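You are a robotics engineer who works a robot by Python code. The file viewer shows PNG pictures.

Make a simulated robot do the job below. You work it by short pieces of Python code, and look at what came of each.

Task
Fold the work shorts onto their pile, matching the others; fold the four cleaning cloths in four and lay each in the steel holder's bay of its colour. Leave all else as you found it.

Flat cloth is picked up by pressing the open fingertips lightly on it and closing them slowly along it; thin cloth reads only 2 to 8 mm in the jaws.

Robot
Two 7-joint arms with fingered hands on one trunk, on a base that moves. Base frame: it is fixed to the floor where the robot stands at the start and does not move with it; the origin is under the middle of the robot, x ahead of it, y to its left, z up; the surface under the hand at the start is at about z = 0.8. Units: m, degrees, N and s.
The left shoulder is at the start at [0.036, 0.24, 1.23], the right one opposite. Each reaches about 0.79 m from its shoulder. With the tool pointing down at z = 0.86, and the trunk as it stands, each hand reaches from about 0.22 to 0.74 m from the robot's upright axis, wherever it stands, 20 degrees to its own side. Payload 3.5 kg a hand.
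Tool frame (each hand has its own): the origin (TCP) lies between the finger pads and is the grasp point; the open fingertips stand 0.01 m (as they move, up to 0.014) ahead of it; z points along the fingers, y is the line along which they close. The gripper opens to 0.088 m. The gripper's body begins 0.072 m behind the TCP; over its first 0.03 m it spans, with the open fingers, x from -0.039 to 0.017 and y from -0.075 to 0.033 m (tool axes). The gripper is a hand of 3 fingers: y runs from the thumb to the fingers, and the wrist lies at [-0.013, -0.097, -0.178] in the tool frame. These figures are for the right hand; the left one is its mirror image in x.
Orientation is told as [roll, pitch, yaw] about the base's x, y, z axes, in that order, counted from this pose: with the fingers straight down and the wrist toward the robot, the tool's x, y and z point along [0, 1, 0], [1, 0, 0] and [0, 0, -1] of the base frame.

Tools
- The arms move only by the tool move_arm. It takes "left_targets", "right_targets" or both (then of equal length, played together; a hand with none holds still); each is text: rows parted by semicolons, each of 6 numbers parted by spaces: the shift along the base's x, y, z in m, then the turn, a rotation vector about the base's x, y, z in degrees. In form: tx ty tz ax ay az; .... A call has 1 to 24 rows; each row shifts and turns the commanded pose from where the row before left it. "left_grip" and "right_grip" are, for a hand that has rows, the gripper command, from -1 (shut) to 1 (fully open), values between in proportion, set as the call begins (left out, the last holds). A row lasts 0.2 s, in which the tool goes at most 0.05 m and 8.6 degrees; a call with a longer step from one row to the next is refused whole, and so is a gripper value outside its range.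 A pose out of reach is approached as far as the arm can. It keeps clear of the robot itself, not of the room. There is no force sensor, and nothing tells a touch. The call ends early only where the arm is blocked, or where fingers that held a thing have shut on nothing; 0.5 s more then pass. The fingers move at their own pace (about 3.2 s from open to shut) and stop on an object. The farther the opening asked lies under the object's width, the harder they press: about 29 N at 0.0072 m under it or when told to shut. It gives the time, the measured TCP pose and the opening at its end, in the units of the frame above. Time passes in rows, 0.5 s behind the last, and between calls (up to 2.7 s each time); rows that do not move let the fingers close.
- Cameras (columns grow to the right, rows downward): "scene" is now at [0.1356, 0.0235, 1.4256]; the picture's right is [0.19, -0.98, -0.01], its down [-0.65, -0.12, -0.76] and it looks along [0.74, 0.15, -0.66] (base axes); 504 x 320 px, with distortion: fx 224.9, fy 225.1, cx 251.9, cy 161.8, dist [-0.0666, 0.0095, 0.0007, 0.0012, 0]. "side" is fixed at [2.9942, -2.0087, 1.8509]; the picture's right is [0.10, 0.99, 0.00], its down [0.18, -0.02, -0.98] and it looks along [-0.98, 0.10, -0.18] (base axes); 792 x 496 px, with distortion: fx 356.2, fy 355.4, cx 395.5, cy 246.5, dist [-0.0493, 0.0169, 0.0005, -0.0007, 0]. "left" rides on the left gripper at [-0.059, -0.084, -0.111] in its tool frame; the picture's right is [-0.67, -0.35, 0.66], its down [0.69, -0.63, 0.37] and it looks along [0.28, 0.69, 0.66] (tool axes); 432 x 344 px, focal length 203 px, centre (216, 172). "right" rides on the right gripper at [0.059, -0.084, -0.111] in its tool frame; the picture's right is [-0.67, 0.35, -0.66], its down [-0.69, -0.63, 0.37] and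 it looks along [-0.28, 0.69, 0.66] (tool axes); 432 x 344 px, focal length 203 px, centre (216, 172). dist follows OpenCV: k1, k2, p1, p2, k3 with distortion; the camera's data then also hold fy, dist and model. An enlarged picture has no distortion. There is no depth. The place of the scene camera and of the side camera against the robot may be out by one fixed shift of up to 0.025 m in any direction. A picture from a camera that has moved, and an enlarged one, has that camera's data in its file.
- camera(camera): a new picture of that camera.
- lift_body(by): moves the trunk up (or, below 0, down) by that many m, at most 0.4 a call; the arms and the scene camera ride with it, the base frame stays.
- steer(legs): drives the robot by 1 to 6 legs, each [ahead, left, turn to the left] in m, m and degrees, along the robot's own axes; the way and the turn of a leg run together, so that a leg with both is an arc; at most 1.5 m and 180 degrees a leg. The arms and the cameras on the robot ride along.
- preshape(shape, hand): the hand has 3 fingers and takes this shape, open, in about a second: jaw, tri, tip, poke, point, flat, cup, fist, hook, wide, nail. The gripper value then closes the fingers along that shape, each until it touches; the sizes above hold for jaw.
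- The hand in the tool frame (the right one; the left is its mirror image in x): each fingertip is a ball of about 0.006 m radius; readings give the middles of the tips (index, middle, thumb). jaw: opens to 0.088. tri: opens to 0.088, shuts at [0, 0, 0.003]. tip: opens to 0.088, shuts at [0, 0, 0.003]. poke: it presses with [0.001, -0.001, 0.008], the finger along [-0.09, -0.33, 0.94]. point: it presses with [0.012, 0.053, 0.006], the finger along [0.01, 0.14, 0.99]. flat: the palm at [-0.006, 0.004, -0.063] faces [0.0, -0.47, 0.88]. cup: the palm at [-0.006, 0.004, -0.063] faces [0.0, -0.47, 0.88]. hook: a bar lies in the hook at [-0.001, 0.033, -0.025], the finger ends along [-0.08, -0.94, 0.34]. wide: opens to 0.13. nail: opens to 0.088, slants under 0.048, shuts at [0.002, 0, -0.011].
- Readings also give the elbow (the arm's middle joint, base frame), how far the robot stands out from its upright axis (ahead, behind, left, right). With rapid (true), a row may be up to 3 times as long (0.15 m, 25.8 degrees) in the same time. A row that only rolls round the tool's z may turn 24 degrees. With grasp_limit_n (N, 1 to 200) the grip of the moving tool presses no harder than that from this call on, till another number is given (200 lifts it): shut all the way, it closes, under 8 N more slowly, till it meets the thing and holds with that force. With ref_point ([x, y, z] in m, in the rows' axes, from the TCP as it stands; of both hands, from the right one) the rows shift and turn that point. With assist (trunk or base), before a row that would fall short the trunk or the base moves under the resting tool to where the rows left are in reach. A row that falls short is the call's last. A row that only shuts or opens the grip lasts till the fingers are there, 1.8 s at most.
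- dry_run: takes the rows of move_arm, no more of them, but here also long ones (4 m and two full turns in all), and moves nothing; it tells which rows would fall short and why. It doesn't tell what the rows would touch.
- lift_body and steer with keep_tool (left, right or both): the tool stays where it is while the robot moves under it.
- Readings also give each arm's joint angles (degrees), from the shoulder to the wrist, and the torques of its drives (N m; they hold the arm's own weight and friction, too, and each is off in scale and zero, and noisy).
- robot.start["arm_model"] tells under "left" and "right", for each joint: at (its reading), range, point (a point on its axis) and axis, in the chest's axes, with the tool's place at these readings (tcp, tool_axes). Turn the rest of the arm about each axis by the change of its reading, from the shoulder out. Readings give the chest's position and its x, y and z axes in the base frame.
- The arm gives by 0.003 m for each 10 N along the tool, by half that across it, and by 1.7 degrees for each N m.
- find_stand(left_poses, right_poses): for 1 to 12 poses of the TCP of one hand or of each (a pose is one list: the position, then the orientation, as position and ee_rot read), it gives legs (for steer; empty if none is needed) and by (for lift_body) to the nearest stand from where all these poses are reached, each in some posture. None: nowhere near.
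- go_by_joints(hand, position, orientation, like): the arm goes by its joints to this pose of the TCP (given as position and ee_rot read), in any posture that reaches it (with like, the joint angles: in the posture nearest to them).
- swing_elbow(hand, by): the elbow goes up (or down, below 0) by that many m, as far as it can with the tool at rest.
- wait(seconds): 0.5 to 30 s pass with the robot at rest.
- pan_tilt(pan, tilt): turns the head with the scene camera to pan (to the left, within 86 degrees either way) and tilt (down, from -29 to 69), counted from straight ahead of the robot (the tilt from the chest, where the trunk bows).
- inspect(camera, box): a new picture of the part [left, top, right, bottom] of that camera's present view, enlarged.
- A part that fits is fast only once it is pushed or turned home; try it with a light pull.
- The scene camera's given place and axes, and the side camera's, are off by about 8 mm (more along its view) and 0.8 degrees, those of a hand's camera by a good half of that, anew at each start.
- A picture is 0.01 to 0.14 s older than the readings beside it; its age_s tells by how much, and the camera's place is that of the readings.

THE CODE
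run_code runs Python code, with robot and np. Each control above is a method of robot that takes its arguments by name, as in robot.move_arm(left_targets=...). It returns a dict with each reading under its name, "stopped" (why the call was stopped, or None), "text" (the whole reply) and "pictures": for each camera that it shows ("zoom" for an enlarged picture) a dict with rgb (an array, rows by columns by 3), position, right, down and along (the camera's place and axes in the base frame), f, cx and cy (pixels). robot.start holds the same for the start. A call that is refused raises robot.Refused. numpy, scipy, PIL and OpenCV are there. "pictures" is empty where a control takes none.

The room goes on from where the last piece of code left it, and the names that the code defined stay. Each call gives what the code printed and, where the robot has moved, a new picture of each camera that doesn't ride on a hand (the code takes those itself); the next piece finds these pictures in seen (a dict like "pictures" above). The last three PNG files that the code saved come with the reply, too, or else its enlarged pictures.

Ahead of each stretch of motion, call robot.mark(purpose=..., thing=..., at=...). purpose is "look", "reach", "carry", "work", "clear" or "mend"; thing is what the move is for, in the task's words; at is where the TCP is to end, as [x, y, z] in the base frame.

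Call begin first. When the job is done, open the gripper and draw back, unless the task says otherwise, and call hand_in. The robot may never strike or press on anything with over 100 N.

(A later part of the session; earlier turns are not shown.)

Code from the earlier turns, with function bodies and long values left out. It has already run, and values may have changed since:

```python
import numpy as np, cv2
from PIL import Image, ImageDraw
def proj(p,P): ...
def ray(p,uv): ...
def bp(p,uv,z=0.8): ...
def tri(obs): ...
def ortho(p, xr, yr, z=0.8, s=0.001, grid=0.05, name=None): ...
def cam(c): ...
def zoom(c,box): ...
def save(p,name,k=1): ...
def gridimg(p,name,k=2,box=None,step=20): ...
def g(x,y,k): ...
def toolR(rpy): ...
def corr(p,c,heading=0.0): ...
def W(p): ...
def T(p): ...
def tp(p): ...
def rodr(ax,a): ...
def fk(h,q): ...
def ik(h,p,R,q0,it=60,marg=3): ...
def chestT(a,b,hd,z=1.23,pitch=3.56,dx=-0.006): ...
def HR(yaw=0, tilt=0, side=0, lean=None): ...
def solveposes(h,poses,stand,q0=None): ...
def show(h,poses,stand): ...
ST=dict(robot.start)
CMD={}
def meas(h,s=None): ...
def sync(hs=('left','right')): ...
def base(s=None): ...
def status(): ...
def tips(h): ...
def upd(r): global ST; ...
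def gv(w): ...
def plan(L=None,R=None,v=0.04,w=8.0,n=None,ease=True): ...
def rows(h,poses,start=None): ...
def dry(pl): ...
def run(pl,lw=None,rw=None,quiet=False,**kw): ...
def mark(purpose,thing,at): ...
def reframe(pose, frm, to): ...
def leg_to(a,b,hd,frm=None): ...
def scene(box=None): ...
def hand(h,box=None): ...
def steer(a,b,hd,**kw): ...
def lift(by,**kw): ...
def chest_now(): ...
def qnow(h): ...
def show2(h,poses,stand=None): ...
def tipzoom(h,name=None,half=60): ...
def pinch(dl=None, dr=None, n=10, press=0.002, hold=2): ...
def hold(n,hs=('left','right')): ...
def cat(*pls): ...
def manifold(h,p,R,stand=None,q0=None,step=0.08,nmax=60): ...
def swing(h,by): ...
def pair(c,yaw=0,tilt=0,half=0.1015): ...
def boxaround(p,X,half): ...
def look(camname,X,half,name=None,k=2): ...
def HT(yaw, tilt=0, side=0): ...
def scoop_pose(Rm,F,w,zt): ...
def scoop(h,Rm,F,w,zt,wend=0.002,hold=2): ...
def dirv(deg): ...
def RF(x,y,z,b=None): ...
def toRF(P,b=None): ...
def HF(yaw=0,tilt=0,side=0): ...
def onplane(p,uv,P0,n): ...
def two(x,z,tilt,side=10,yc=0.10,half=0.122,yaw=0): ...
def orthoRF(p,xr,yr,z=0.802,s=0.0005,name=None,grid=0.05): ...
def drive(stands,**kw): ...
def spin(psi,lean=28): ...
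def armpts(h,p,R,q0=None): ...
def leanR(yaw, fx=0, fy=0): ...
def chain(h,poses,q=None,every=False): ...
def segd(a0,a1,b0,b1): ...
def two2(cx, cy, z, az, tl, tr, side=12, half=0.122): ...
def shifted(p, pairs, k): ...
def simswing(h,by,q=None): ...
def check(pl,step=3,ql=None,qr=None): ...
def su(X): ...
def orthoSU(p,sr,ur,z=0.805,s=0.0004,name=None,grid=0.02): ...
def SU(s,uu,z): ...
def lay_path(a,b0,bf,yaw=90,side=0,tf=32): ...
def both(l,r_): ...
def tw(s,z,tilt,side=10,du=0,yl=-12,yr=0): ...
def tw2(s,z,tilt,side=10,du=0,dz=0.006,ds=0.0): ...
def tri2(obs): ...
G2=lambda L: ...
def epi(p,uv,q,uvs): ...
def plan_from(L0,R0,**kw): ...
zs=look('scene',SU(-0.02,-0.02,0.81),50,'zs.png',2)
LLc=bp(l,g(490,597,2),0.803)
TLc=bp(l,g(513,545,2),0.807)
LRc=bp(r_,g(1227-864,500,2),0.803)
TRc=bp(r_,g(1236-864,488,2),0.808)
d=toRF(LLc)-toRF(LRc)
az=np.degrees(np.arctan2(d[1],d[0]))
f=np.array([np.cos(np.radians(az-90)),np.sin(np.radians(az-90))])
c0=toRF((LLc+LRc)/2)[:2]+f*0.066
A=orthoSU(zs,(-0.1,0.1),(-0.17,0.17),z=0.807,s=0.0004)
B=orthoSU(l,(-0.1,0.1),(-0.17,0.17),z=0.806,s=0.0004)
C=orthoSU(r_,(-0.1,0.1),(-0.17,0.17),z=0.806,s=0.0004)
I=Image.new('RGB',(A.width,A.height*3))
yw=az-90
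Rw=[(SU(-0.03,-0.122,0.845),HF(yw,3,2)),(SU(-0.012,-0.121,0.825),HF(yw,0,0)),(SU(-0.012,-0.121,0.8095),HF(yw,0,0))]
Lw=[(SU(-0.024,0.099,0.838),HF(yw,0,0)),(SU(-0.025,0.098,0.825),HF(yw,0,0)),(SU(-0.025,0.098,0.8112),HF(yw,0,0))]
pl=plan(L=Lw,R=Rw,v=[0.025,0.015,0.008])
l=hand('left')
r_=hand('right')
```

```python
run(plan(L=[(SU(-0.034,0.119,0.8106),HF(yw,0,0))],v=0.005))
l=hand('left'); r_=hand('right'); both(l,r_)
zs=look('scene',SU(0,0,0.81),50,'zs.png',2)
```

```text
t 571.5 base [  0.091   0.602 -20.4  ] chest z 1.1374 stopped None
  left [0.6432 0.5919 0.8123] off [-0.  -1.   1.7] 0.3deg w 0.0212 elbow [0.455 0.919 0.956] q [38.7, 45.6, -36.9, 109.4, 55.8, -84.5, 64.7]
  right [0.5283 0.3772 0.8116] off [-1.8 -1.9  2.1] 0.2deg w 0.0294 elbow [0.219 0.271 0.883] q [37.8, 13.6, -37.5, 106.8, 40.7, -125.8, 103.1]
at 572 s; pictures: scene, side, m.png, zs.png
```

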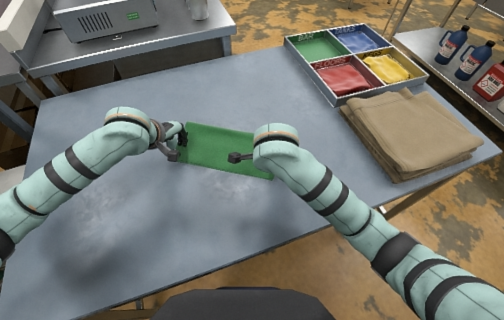

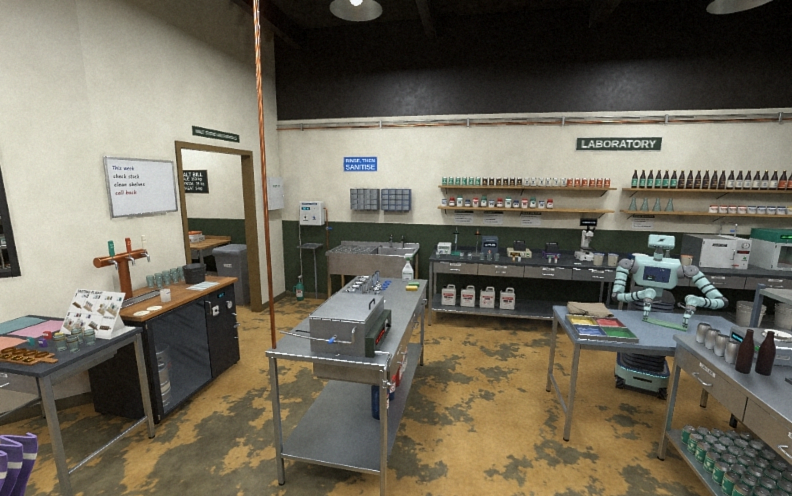

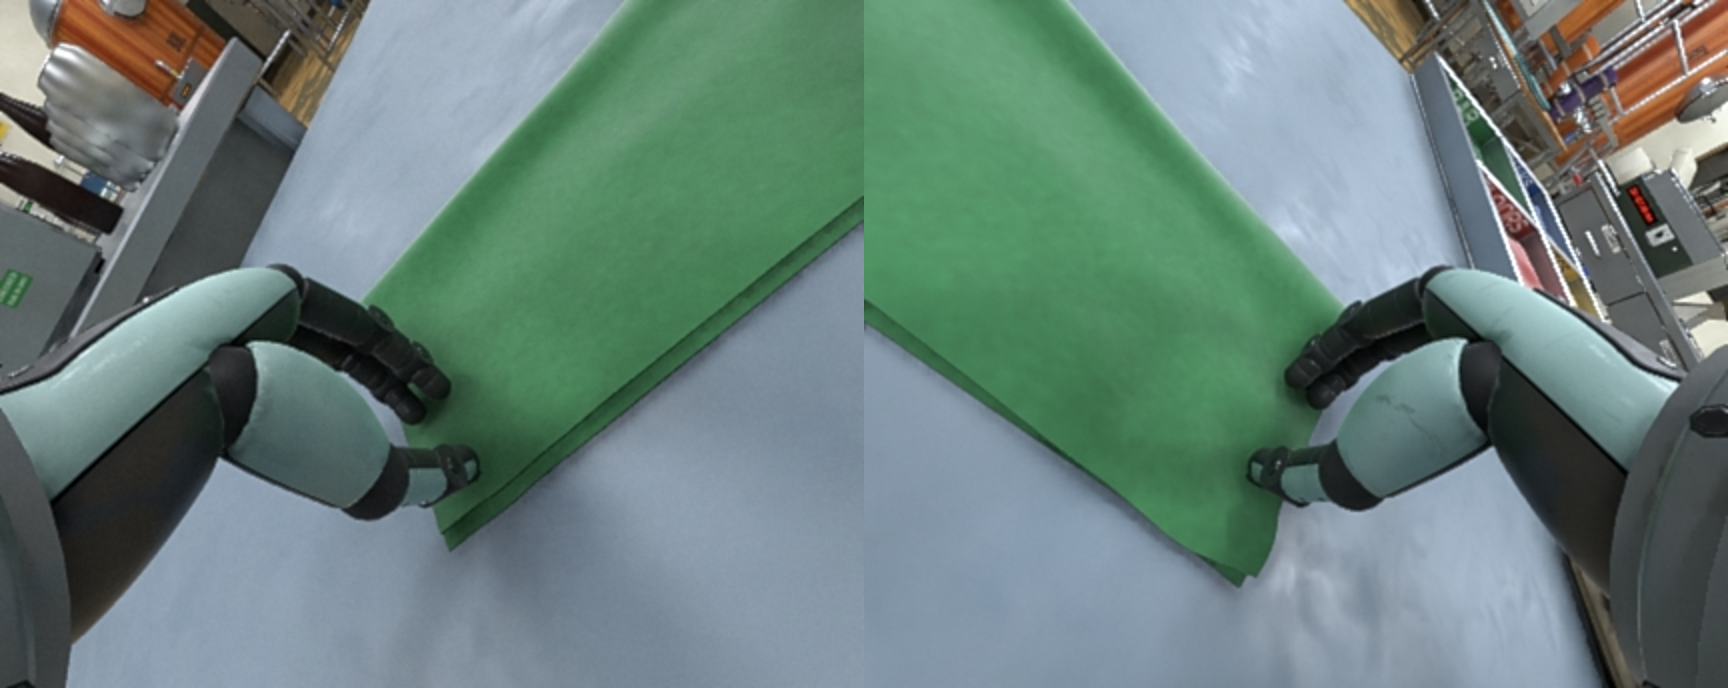

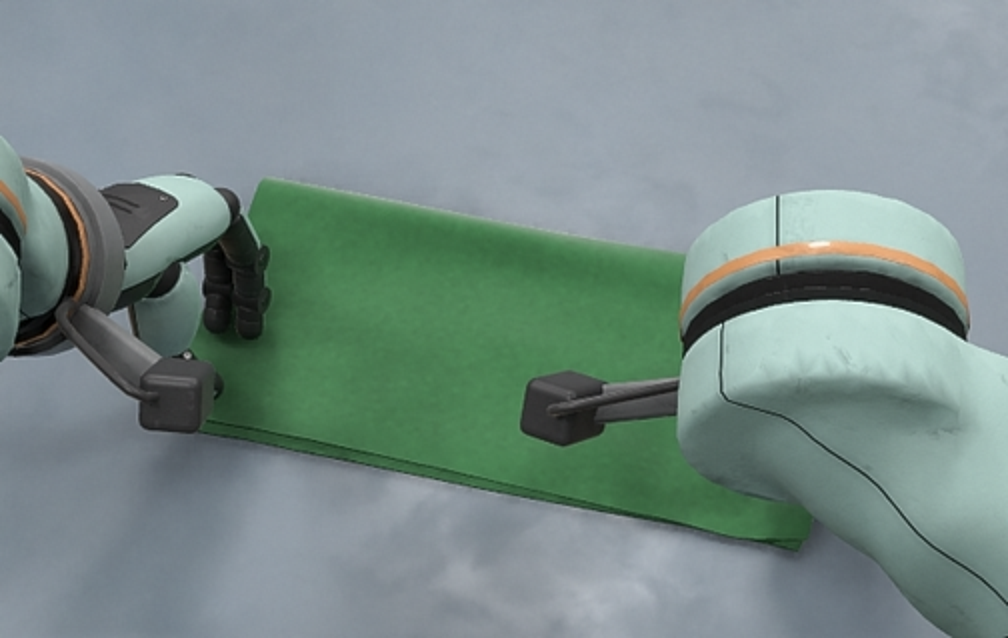

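```python
LLc=bp(l,g(450,551,2),0.803); TLc=bp(l,g(443,534,2),0.806); LRc=bp(r_,g(1240-864,587,2),0.803); TRc=bp(r_,g(1256-864,576,2),0.807)
d=toRF(LLc)-toRF(LRc); az=np.degrees(np.arctan2(d[1],d[0])); print(az,np.linalg.norm(d))
f=np.array([np.cos(np.radians(az-90)),np.sin(np.radians(az-90))]); u=np.array([np.cos(np.radians(az)),np.sin(np.radians(az))])
c0=toRF((LLc+LRc)/2)[:2]+f*0.066
print(c0,su(LLc),su(TLc),su(LRc),su(TRc))
orthoSU(zs,(-0.1,0.1),(-0.17,0.17),z=0.807,s=0.0004,name='o.png')
c,Rc=chest_now()
pL,RL=CMD['left']; pR,RR=CMD['right']
G=SU(0,0,0.8105); Rr=HF(az,0,0)
Rw=[(pR+[0,0,0.025],RR),(SU(-0.006,-0.085,0.875),HF(20,0,0)),(SU(0,-0.015,0.87),HF(az-10,0,0)),(SU(0,0,0.84),Rr),(G,Rr)]
Lw=[(pL+[0,0,0.025],RL),(RF(0.52,0.22,0.92),HF(-10,5,-3)),(RF(0.51,0.275,0.985),HF(-6,10,-5)),(RF(0.505,0.285,1.0),HF(-5,10,-5)),(RF(0.505,0.285,1.0),HF(-5,10,-5))]
pl=plan(L=Lw,R=Rw,v=[0.016,0.04,0.04,0.03,0.012]); check(pl,3); t=dry(pl)['text']
```

```text
78.3547889276613 0.2811776495161561
[0.5282 0.0628] [-0.066  0.141  0.803] [-0.061  0.139  0.806] [-0.066 -0.141  0.803] [-0.062 -0.142  0.807]
0 d 0.242 arms 0.24 L 0.000 [ 39.  46. -37. 109.  57. -85.  65.] [0.23 0.42 0.96] R 0.000 [  38.   13.  -37.  106.   41. -126.  103.] [ 0.24 -0.26  0.88]
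3 d 0.242 arms 0.24 L 0.000 [ 41.  50. -32. 115.  64. -90.  69.] [0.24 0.44 0.98] R 0.000 [  43.   16.  -35.  110.   51. -124.   91.] [ 0.26 -0.27  0.9 ]
6 d 0.245 arms 0.25 L 0.000 [ 41.  58. -25. 120.  71. -90.  70.] [0.23 0.47 1.01] R 0.000 [  50.   21.  -37.  106.   59. -107.   67.] [ 0.29 -0.29  0.93]
9 d 0.249 arms 0.25 L 0.000 [ 39.  63. -20. 122.  75. -89.  70.] [0.21 0.49 1.03] R 0.000 [ 54.  21. -37.  97.  69. -93.  39.] [ 0.31 -0.28  0.95]
12 d 0.258 arms 0.26 L 0.000 [ 36.  69. -13. 124.  78. -87.  70.] [0.19 0.5  1.05] R 0.000 [ 60.  17. -38.  82.  83. -87.   8.] [ 0.33 -0.25  0.97]
15 d 0.291 arms 0.30 L 0.000 [ 35.  70. -12. 124.  80. -87.  71.] [0.19 0.51 1.06] R 0.000 [ 59.  13. -38.  72.  83. -82.  -8.] [ 0.32 -0.23  0.96]
16 d 0.293 arms 0.30 L 0.000 [ 35.  70. -12. 124.  80. -87.  71.] [0.19 0.51 1.06] R 0.000 [ 58.  13. -38.  71.  83. -81.  -9.] [ 0.32 -0.23  0.96]
17 rows; dry: every row is in reach
left fingertips at the last pose, as now bent (base frame): [[0.85, 0.447, 1.001], [0.86, 0.457, 0.999], [0.829, 0.472, 0.995]]
right fingertips at the last pose, as now bent (base frame): [[0.734, 0.288, 0.808], [0.743, 0.278, 0.808], [0.705, 0.257, 0.808]]
at 572 s; pictures: scene, side, o.png
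```

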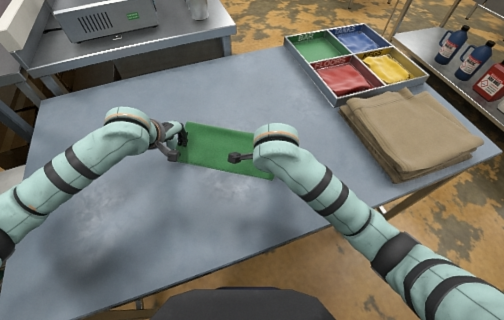

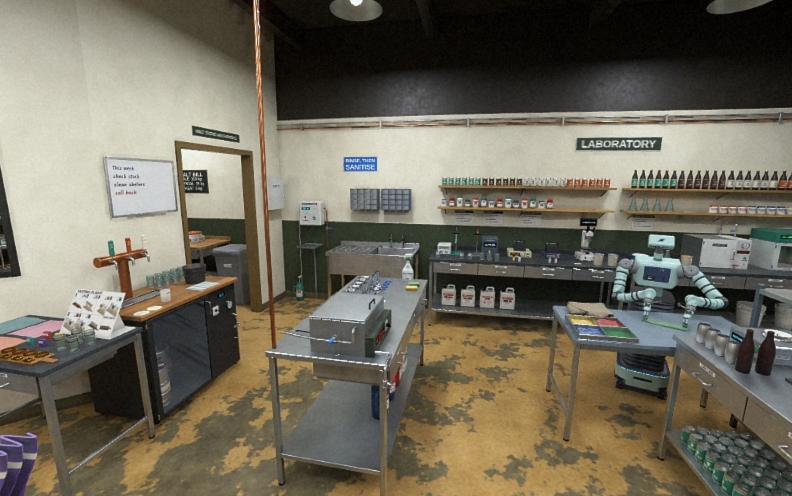

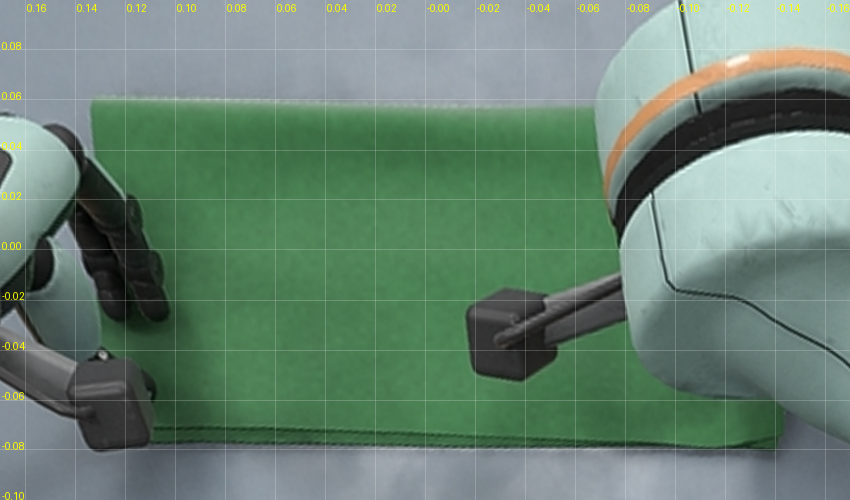

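```python
mark('reach','green cleaning cloth (middle of the strip, second fold)',G)
run({h:x[:2] for h,x in pl.items()},quiet=True)
run({h:x[2:] for h,x in pl.items()},rw=0.066,lw=0.05)
zs=look('scene',SU(0.0,0,0.81),55,'zs.png',2)
l=hand('left'); r_=hand('right'); both(l,r_)
print([su(x) for x in tips('right')])
```

```text
t 575.9 base [  0.091   0.602 -20.3  ] chest z 1.1379 stopped None
  left [0.6633 0.6934 1.0005] off [-0.2 -0.1  0.5] 0.1deg w 0.0491 elbow [0.443 1.015 1.059] q [35.7, 70.7, -11.5, 125.1, 80.9, -87.9, 71.6]
  right [0.606  0.476  0.8111] off [-1.8 -1.1  0.6] 0.1deg w 0.0674 elbow [0.302 0.271 0.953] q [57.4, 12.8, -37.5, 73.1, 82.5, -83.0, -7.8]
[array([-0.005,  0.036,  0.807]), array([0.009, 0.036, 0.808]), array([-0.001, -0.042,  0.808])]
at 576 s; pictures: scene, side, zs.png, m.png
```

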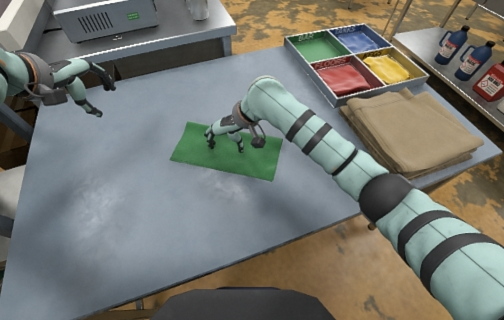

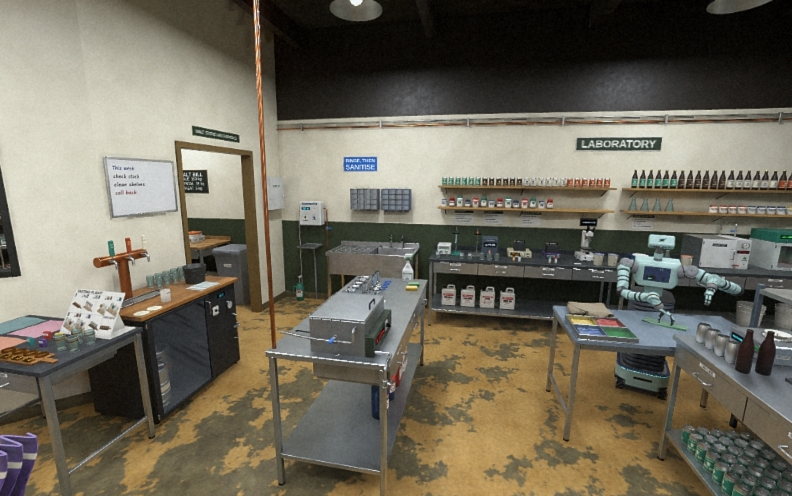

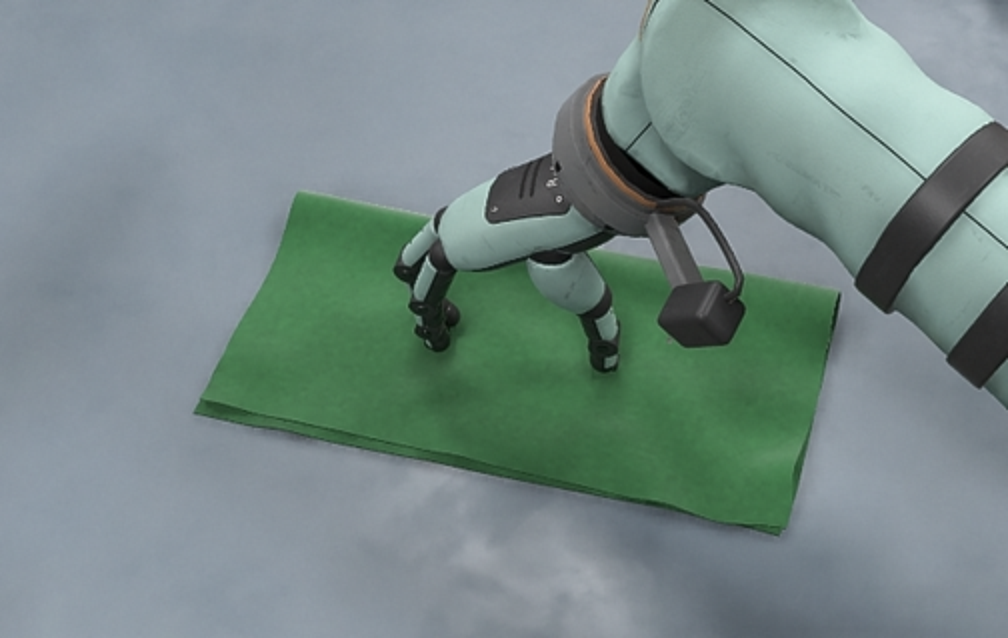

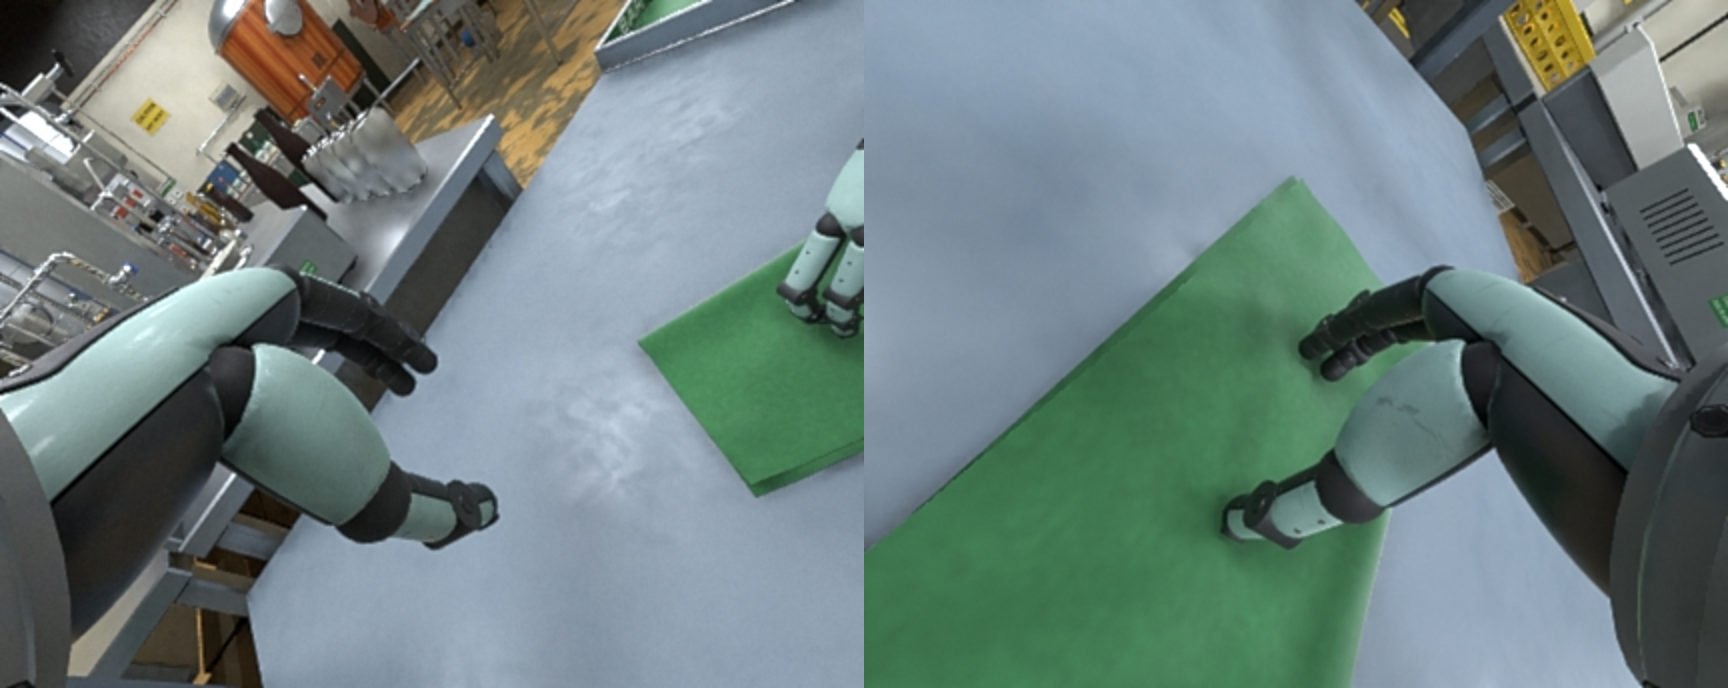

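```python
mark('work','green cleaning cloth (second fold)',G)
pinch(dr=[0,0,0],n=12,press=0.0013)
zs=look('scene',SU(0.0,0,0.81),50,'zs.png',2)
a4=look('side',SU(0.0,0.0,0.83),18,'a4.png',1)
print(ST['right_fingertips'])
```

```text
t 582.5 base [  0.091   0.602 -20.4  ] chest z 1.1379 stopped None
  left [0.6631 0.6934 1.0006] off [-0.4 -0.1  0.6] 0.1deg w 0.0491 elbow [0.443 1.015 1.059] q [35.8, 70.6, -11.6, 125.0, 80.9, -87.9, 71.5]
  right [0.6061 0.4762 0.8117] off [-1.8 -0.9  2.5] 0.1deg w 0.0 elbow [0.302 0.271 0.954] q [57.5, 12.8, -37.5, 72.9, 82.6, -83.0, -7.8]
[[0.0043, 0.0004, 0.0029], [-0.0092, 0.0018, 0.0031], [-0.0005, -0.0117, 0.0026]]
at 583 s; pictures: scene, side, zs.png, a4.png
```

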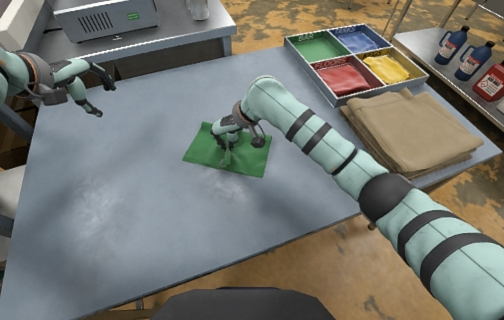

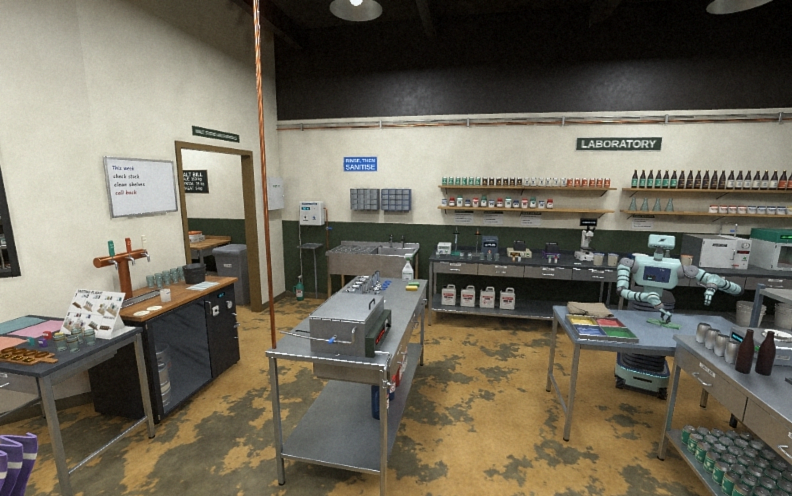

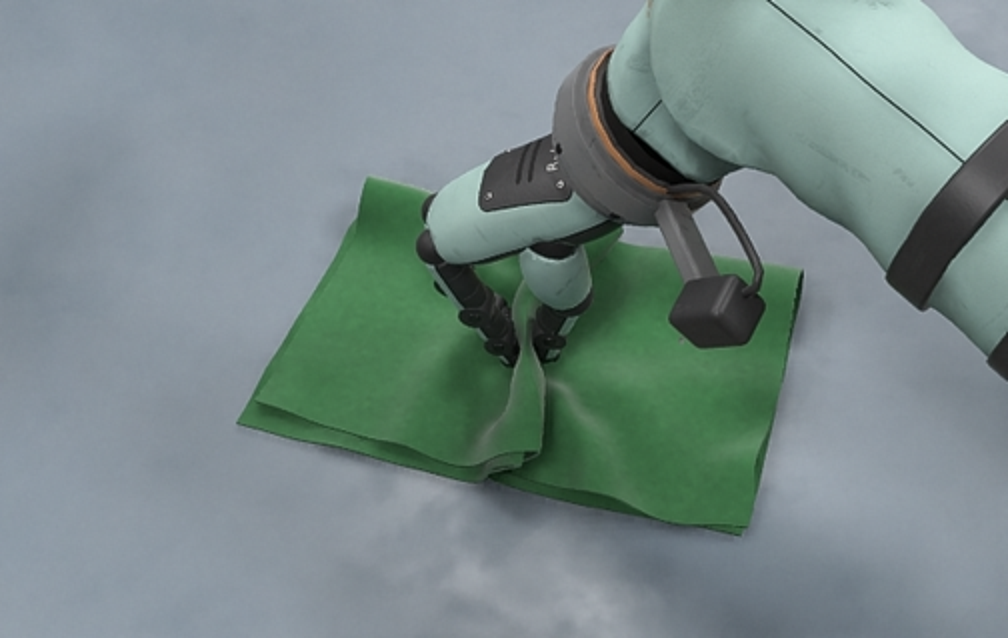

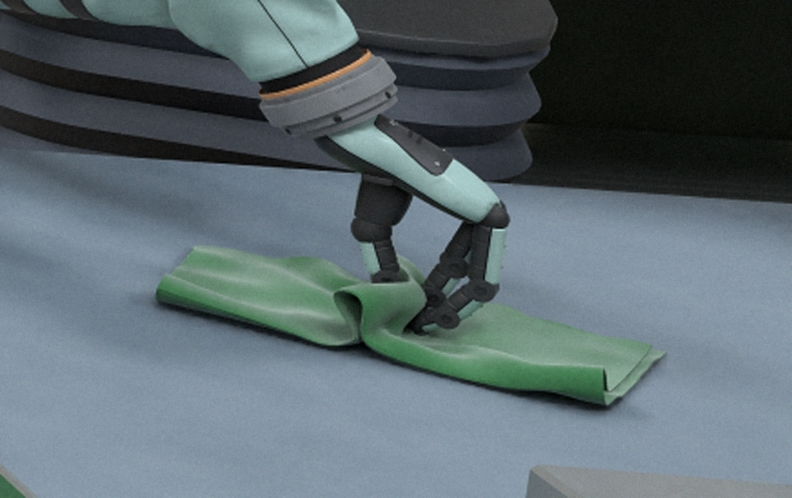

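```python
S3=(0.68,-0.555,80)
q=toRF([0.93,0.165,1.04],S3); print(q)
p0,R0=CMD['right']
Rw=[(p0+[0,0,0.04],R0),(p0+[0,0,0.135],HF(75,6,0)),(RF(0.62,-0.02,1.015),HF(45,13,0)),(RF(*q),HF(10,16,0))]
c,Rc=chest_now()
pl=plan(R=Rw,v=[0.012,0.025,0.03,0.03],w=6.5); ql,qr=check(pl,5)
t=dry(pl)['text']
mark('carry','green cleaning cloth',Rw[-1][0])
if t.startswith('every'): run(pl)
pR=meas('right')[0]
zs=look('scene',pR-[0,0,0.05],45,'zs.png',2)
a4=look('side',pR-[0,0,0.04],18,'a4.png',1)
r_=hand('right'); save(r_,'r.png',2)
```

```text
[ 0.7525 -0.1212  1.04  ]
0 d 0.292 arms 0.30 L 0.000 [ 36.  70. -12. 124.  80. -88.  71.] [0.19 0.51 1.06] R 0.000 [ 58.  12. -37.  71.  82. -82.  -9.] [ 0.32 -0.23  0.96]
5 d 0.245 arms 0.26 L 0.000 [ 36.  70. -12. 124.  80. -88.  71.] [0.19 0.51 1.06] R 0.000 [ 63.  16. -35.  81.  88. -89.   3.] [ 0.33 -0.25  0.98]
10 d 0.279 arms 0.30 L 0.000 [ 36.  70. -12. 124.  80. -88.  71.] [0.19 0.51 1.06] R 0.000 [ 67.  24. -28.  89.  83. -89.  24.] [ 0.35 -0.28  1.01]
15 d 0.409 arms 0.42 L 0.000 [ 36.  70. -12. 124.  80. -88.  71.] [0.19 0.51 1.06] R 0.000 [ 72.  27. -24.  75.  64. -84.  37.] [ 0.36 -0.29  1.05]
18 d 0.477 arms 0.48 L 0.000 [ 36.  70. -12. 124.  80. -88.  71.] [0.19 0.51 1.06] R 0.000 [ 79.  26. -24.  58.  53. -77.  41.] [ 0.37 -0.27  1.08]
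19 rows; dry: every row is in reach
right fingertips at the last pose, as now bent (base frame): [[0.788, -0.008, 1.037], [0.783, -0.021, 1.038], [0.776, -0.008, 1.034]]
t 586.8 base [  0.091   0.602 -20.4  ] chest z 1.1374 stopped None
  left [0.6635 0.6931 1.0005] off [-0.  -0.4  0.5] 0.1deg w 0.0491 elbow [0.443 1.016 1.06 ] q [35.6, 70.8, -11.4, 125.2, 81.1, -87.9, 71.6]
  right [0.7522 0.2247 1.0405] off [-1.7 -1.8  0.5] 0.3deg w 0.0 elbow [0.341 0.212 1.079] q [78.6, 26.9, -24.7, 60.0, 53.9, -77.8, 42.1]
at 588 s; pictures: scene, side, zs.png, a4.png, r.png
```

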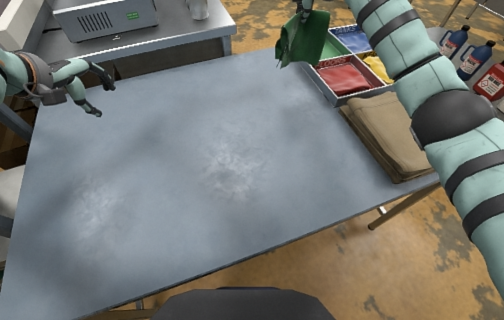

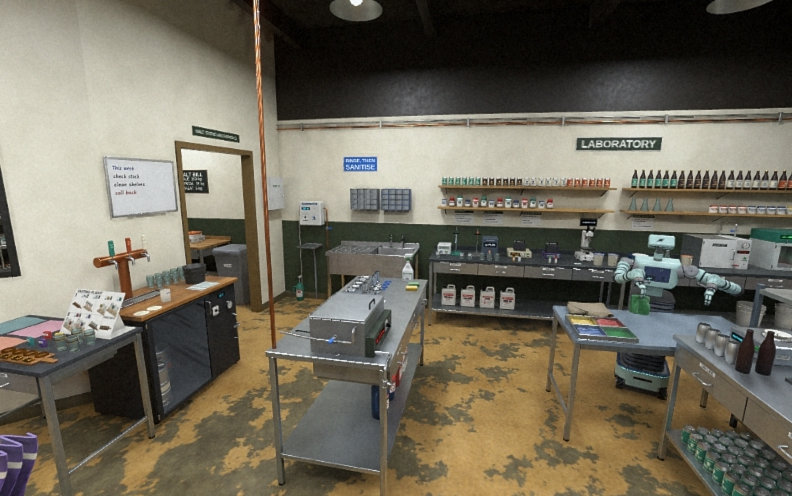

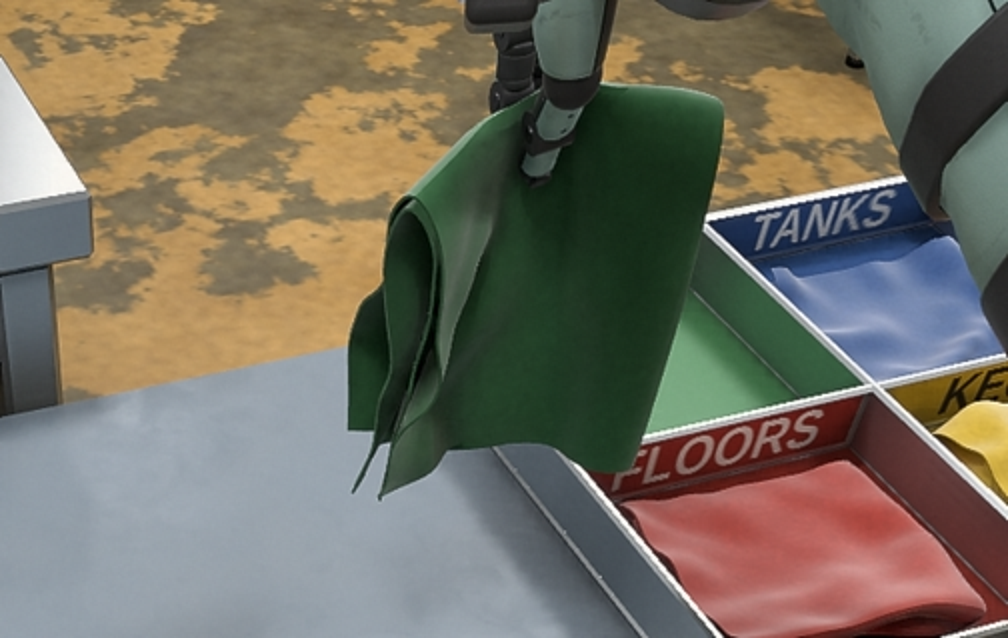

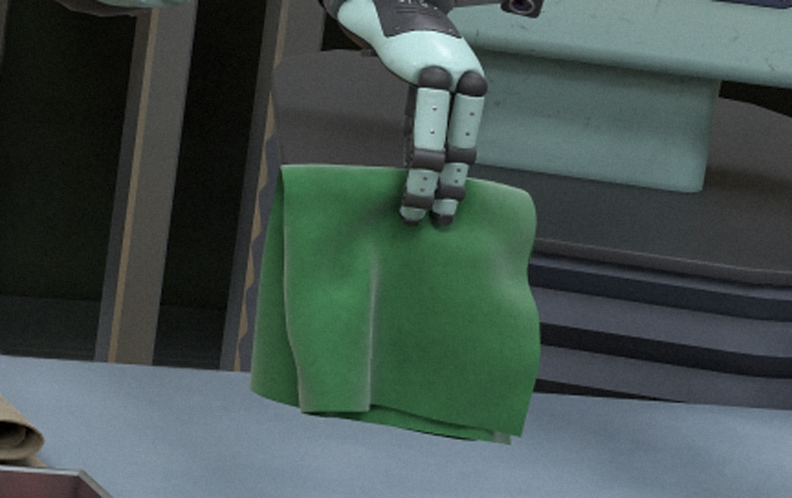

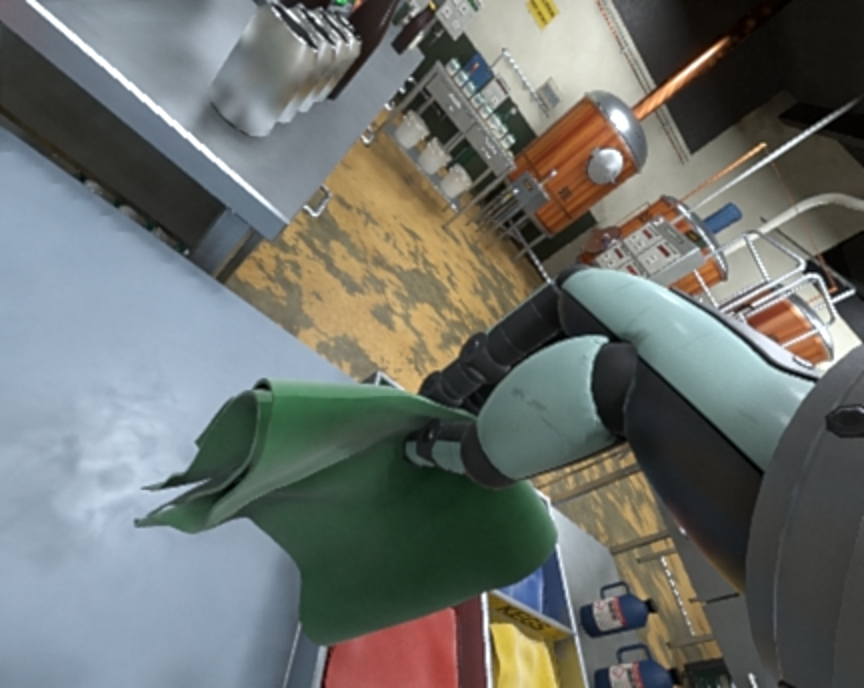

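```python
mark('carry','green cleaning cloth',[0.93,0.15,1.04])
drive([(-0.05,-0.42,15),(0.25,-0.72,50),(0.675,-0.578,80)])
pR=meas('right')[0]
zs=look('scene',[0.88,0.05,0.88],70,'zs.png',2)
r_=hand('right'); save(r_,'r.png',2)
```

```text
t 598.1 base [ 0.651 -0.603 79.5  ] chest z 1.1374 stopped None
  left [ 0.4689 -0.0544  1.0006] off [0. 0. 0.] 0.0deg w 0.0491 elbow [ 0.188 -0.327  1.06 ] q [35.6, 70.8, -11.4, 125.2, 81.1, -87.9, 71.7]
  right [0.9151 0.1125 1.04  ] off [0. 0. 0.] 0.0deg w 0.0 elbow [ 0.997 -0.291  1.079] q [78.6, 26.9, -24.7, 60.0, 53.7, -77.6, 42.1]
at 599 s; pictures: scene, side, zs.png, r.png
```

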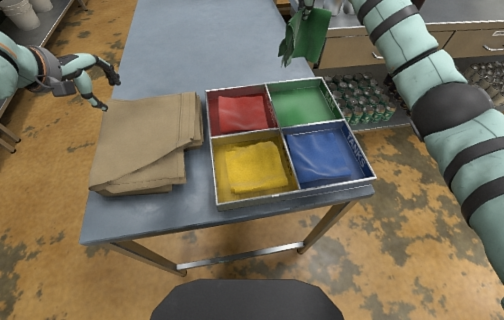

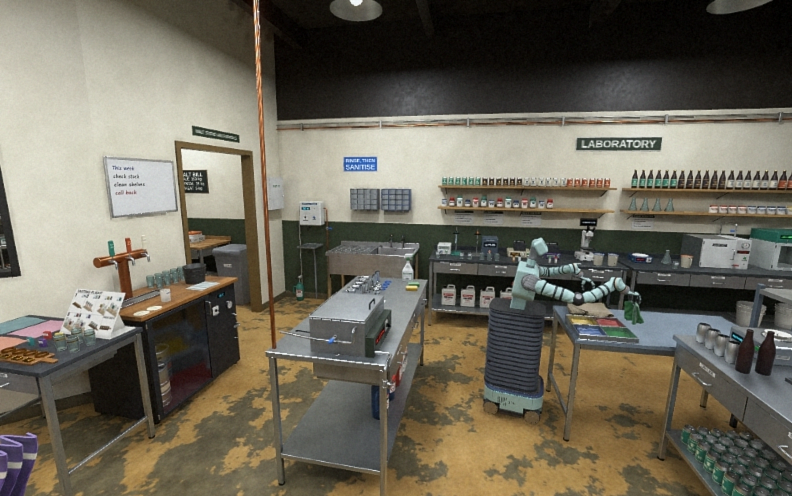

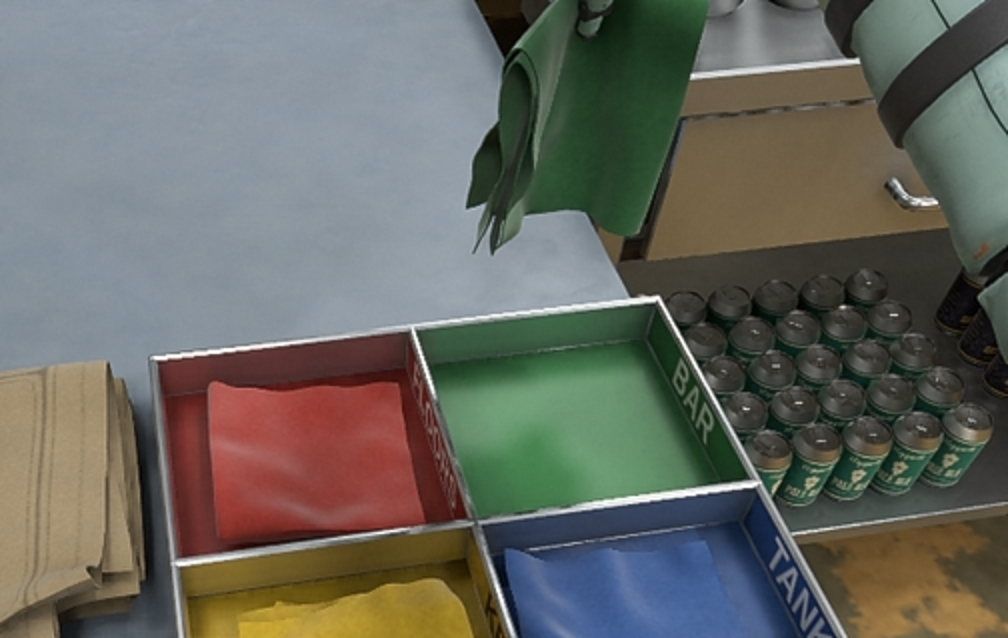

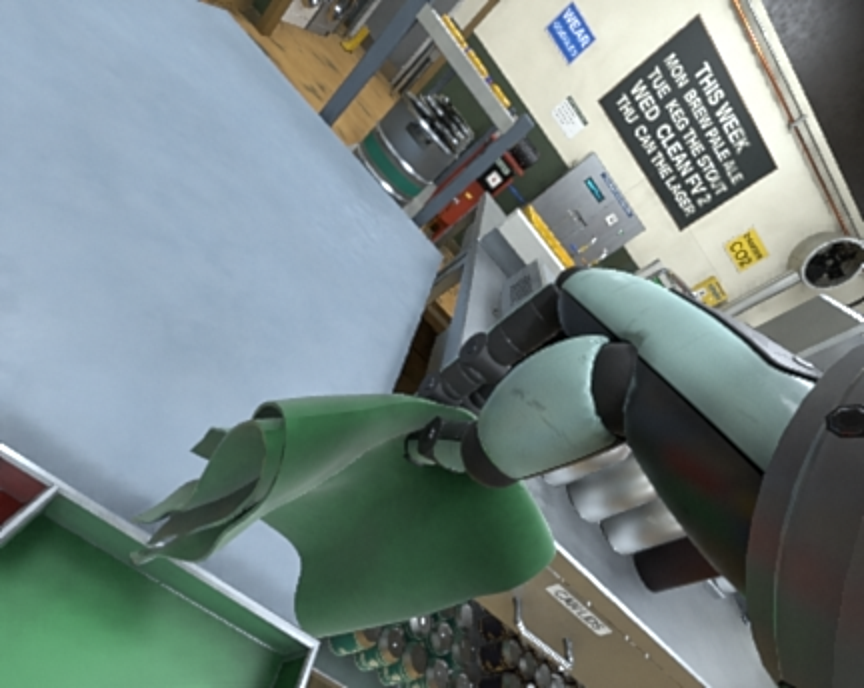

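```python
for n,px in [('far R',(658,298)),('far mid',(412,329)),('near R',(757,484)),('near mid',(473,521))]: print(n,bp(zs,g(*px,2),0.845).round(3))
for n,px in [('far mid',(55,487)),('far R',(318,642))]: print('rcam',n,bp(r_,g(*px,2),0.845).round(3))
pR=meas('right')[0]
for n,a,b in [('near-left',(492,253),(133,557)),('near-left2',(474,253),(137,519)),('far-left',(467,208),(192,452)),('right',(630,235),(312,635))]:
    X,e=tri([(zs,g(*a,2)),(r_,g(*b,2))]); print(n,(X-pR).round(3),e)
c,Rc=chest_now()
a_=0.926
lp=[(np.array([a_,0.150,1.0]),HT(90,23,0)),(np.array([a_,0.152,0.955]),HT(90,27,0)),(np.array([a_,0.125,0.913]),HT(90,27,0)),(np.array([a_,0.078,0.887]),HT(90,26,0)),(np.array([a_,0.031,0.866]),HT(90,27,0)),(np.array([a_,-0.015,0.842]),HT(90,28,0))]
pl=plan(R=lp,v=[0.025,0.025,0.022,0.02,0.018,0.015]); check(pl,2); print(dry(pl)['text'][:200])
```

```text
far R [1.022 0.113 0.845]
far mid [0.838 0.11  0.845]
near R [ 1.021 -0.071  0.845]
near mid [ 0.837 -0.069  0.845]
rcam far mid [0.836 0.114 0.845]
rcam far R [1.018 0.118 0.845]
near-left [-0.036 -0.036 -0.117] [array([1. , 0.1]), array([-0.9, -1.4])]
near-left2 [-0.043 -0.02  -0.127] [array([0.5, 0.1]), array([-0.4, -0.7])]
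far-left [-0.044  0.01  -0.114] [array([-0.9, -0.3]), array([0.5, 1.2])]
right [ 0.057 -0.024 -0.123] [array([-0.8,  0.3]), array([0.9, 0.5])]
0 d 0.485 arms 0.48 L 0.000 [ 35.  71. -11. 125.  81. -88.  71.] [0.19 0.51 1.06] R 0.000 [ 79.  26. -25.  55.  52. -71.  39.] [ 0.37 -0.28  1.08]
2 d 0.501 arms 0.48 L 0.000 [ 35.  71. -11. 125.  81. -88.  71.] [0.19 0.51 1.06] R 0.000 [ 77.  24. -28.  48.  45. -54.  33.] [ 0.37 -0.27  1.07]
4 d 0.504 arms 0.48 L 0.000 [ 35.  71. -11. 125.  81. -88.  71.] [0.19 0.51 1.06] R 0.000 [ 72.  23. -29.  48.  37. -44.  34.] [ 0.36 -0.27  1.04]
6 d 0.499 arms 0.48 L 0.000 [ 35.  71. -11. 125.  81. -88.  71.] [0.19 0.51 1.06] R 0.000 [ 64.  24. -29.  58.  32. -45.  39.] [ 0.34 -0.29  1.  ]
8 d 0.492 arms 0.48 L 0.000 [ 35.  71. -11. 125.  81. -88.  71.] [0.19 0.51 1.06] R 0.000 [ 57.  26. -28.  69.  30. -50.  43.] [ 0.32 -0.31  0.97]
10 d 0.487 arms 0.48 L 0.000 [ 35.  71. -11. 125.  81. -88.  71.] [0.19 0.51 1.06] R 0.000 [ 50.  28. -27.  79.  28. -53.  46.] [ 0.29 -0.33  0.95]
12 d 0.484 arms 0.49 L 0.000 [ 35.  71. -11. 125.  81. -88.  71.] [0.19 0.51 1.06] R 0.000 [ 44.  29. -27.  87.  25. -55.  48.] [ 0.27 -0.35  0.93]
14 d 0.484 arms 0.49 L 0.000 [ 35.  71. -11. 125.  81. -88.  71.] [0.19 0.51 1.06] R 0.000 [ 38.  30. -26.  93.  22. -55.  50.] [ 0.24 -0.36  0.91]
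16 d 0.485 arms 0.49 L 0.000 [ 35.  71. -11. 125.  81. -88.  71.] [0.19 0.51 1.06] R 0.000 [ 35.  30. -26.  96.  20. -55.  51.] [ 0.23 -0.36  0.91]
17 rows; dry: every row is in reach
right fingertips at the last pose, as now bent (base frame): [[0.874, -0.292, 0.839], [0.889, -0.292, 0.839], [0.879, -0.301, 0.836]]
every row is in reach
right fingertips at the last pose, as now bent (base frame): [[0.874, -0.292, 0.839], [0.889, -0.292, 0.839], [0.879, -0.301, 0.836]]
at 599 s; pictures: scene, side
```

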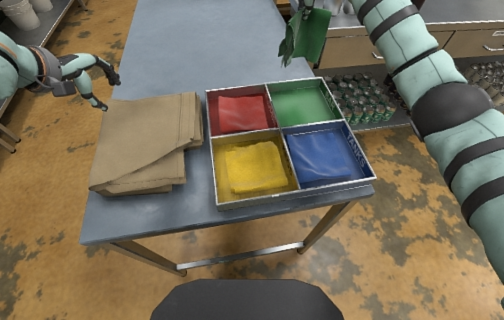

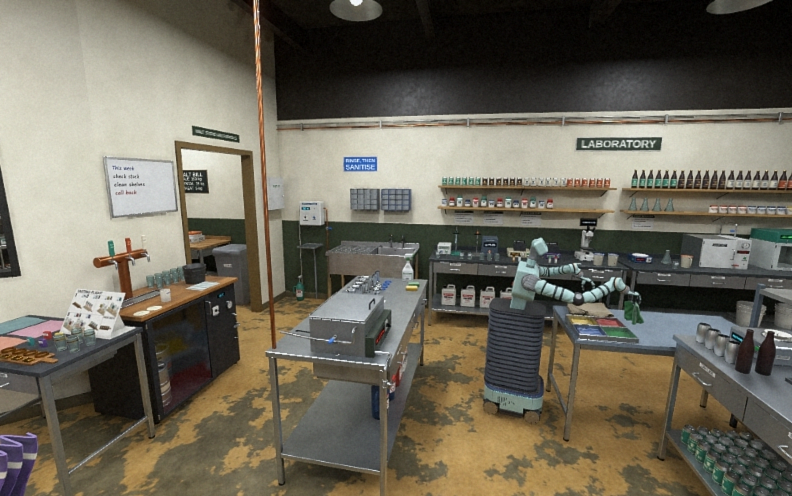

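```python
a_=0.928
lp=[(np.array([a_,0.172,1.005]),HT(90,23,0)),(np.array([a_,0.18,0.96]),HT(90,25,0)),(np.array([a_,0.13,0.915]),HT(90,25,0)),(np.array([a_,0.078,0.887]),HT(90,25,0)),(np.array([a_,0.031,0.866]),HT(90,27,0)),(np.array([a_,-0.015,0.842]),HT(90,28,0))]
pl=plan(R=lp,v=[0.025,0.02,0.022,0.02,0.018,0.015]); check(pl,4); t=dry(pl)['text']
mark('carry','green cleaning cloth',[a_,-0.02,0.829])
if t.startswith('every'):
    N=len(pl['right']); k=N-5
    run({'right':pl['right'][:k]})
    if T(ST['right_elbow'])[2]>0.925: run({'right':pl['right'][k:]})
zs=look('scene',[0.92,0.03,0.84],45,'zs.png',2)
r_=hand('right'); save(r_,'r.png',2)
a4=look('side',[0.9,-0.05,0.86],22,'a4.png',1)
```

```text
0 d 0.486 arms 0.48 L 0.000 [ 35.  71. -11. 125.  81. -88.  71.] [0.19 0.51 1.06] R 0.000 [ 80.  25. -25.  53.  52. -71.  38.] [ 0.38 -0.27  1.09]
4 d 0.516 arms 0.48 L 0.000 [ 35.  71. -11. 125.  81. -88.  71.] [0.19 0.51 1.06] R 0.000 [ 86.  18. -28.  22.  48. -37.  17.] [ 0.38 -0.22  1.1 ]
8 d 0.502 arms 0.48 L 0.000 [ 35.  71. -11. 125.  81. -88.  71.] [0.19 0.51 1.06] R 0.000 [ 66.  25. -30.  55.  36. -46.  37.] [ 0.35 -0.29  1.01]
12 d 0.489 arms 0.49 L 0.000 [ 35.  71. -11. 125.  81. -88.  71.] [0.19 0.51 1.06] R 0.000 [ 51.  29. -28.  78.  29. -54.  47.] [ 0.3  -0.33  0.95]
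16 d 0.486 arms 0.49 L 0.000 [ 35.  71. -11. 125.  81. -88.  71.] [0.19 0.51 1.06] R 0.000 [ 39.  31. -27.  93.  22. -55.  51.] [ 0.25 -0.36  0.92]
18 d 0.487 arms 0.50 L 0.000 [ 35.  71. -11. 125.  81. -88.  71.] [0.19 0.51 1.06] R 0.000 [ 35.  31. -27.  96.  20. -54.  52.] [ 0.23 -0.37  0.91]
19 rows; dry: every row is in reach
right fingertips at the last pose, as now bent (base frame): [[0.876, -0.293, 0.84], [0.891, -0.293, 0.84], [0.881, -0.302, 0.836]]
t 602.5 base [ 0.651 -0.603 79.5  ] chest z 1.1372 stopped None
  left [ 0.4689 -0.0541  1.0003] off [ 0.   0.3 -0.3] 0.1deg w 0.0491 elbow [ 0.188 -0.326  1.059] q [35.7, 70.8, -11.4, 125.1, 81.1, -87.9, 71.6]
  right [0.928  0.0443 0.8721] off [ 0.  -0.6 -0.2] 0.2deg w 0.0 elbow [ 1.038 -0.391  0.94 ] q [46.7, 29.2, -26.6, 83.9, 27.5, -54.5, 46.9]
t 604.2 base [ 0.651 -0.603 79.5  ] chest z 1.1375 stopped None
  left [ 0.469  -0.0544  1.0007] off [0.1 0.  0.1] 0.1deg w 0.0491 elbow [ 0.188 -0.326  1.059] q [35.8, 70.7, -11.5, 125.0, 81.0, -87.9, 71.5]
  right [ 0.9283 -0.0158  0.842 ] off [ 0.3 -0.8  0. ] 0.3deg w 0.0 elbow [ 1.051 -0.449  0.907] q [34.5, 31.0, -25.8, 96.9, 21.0, -54.8, 50.7]
at 604 s; pictures: scene, side, zs.png, r.png, a4.png
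```

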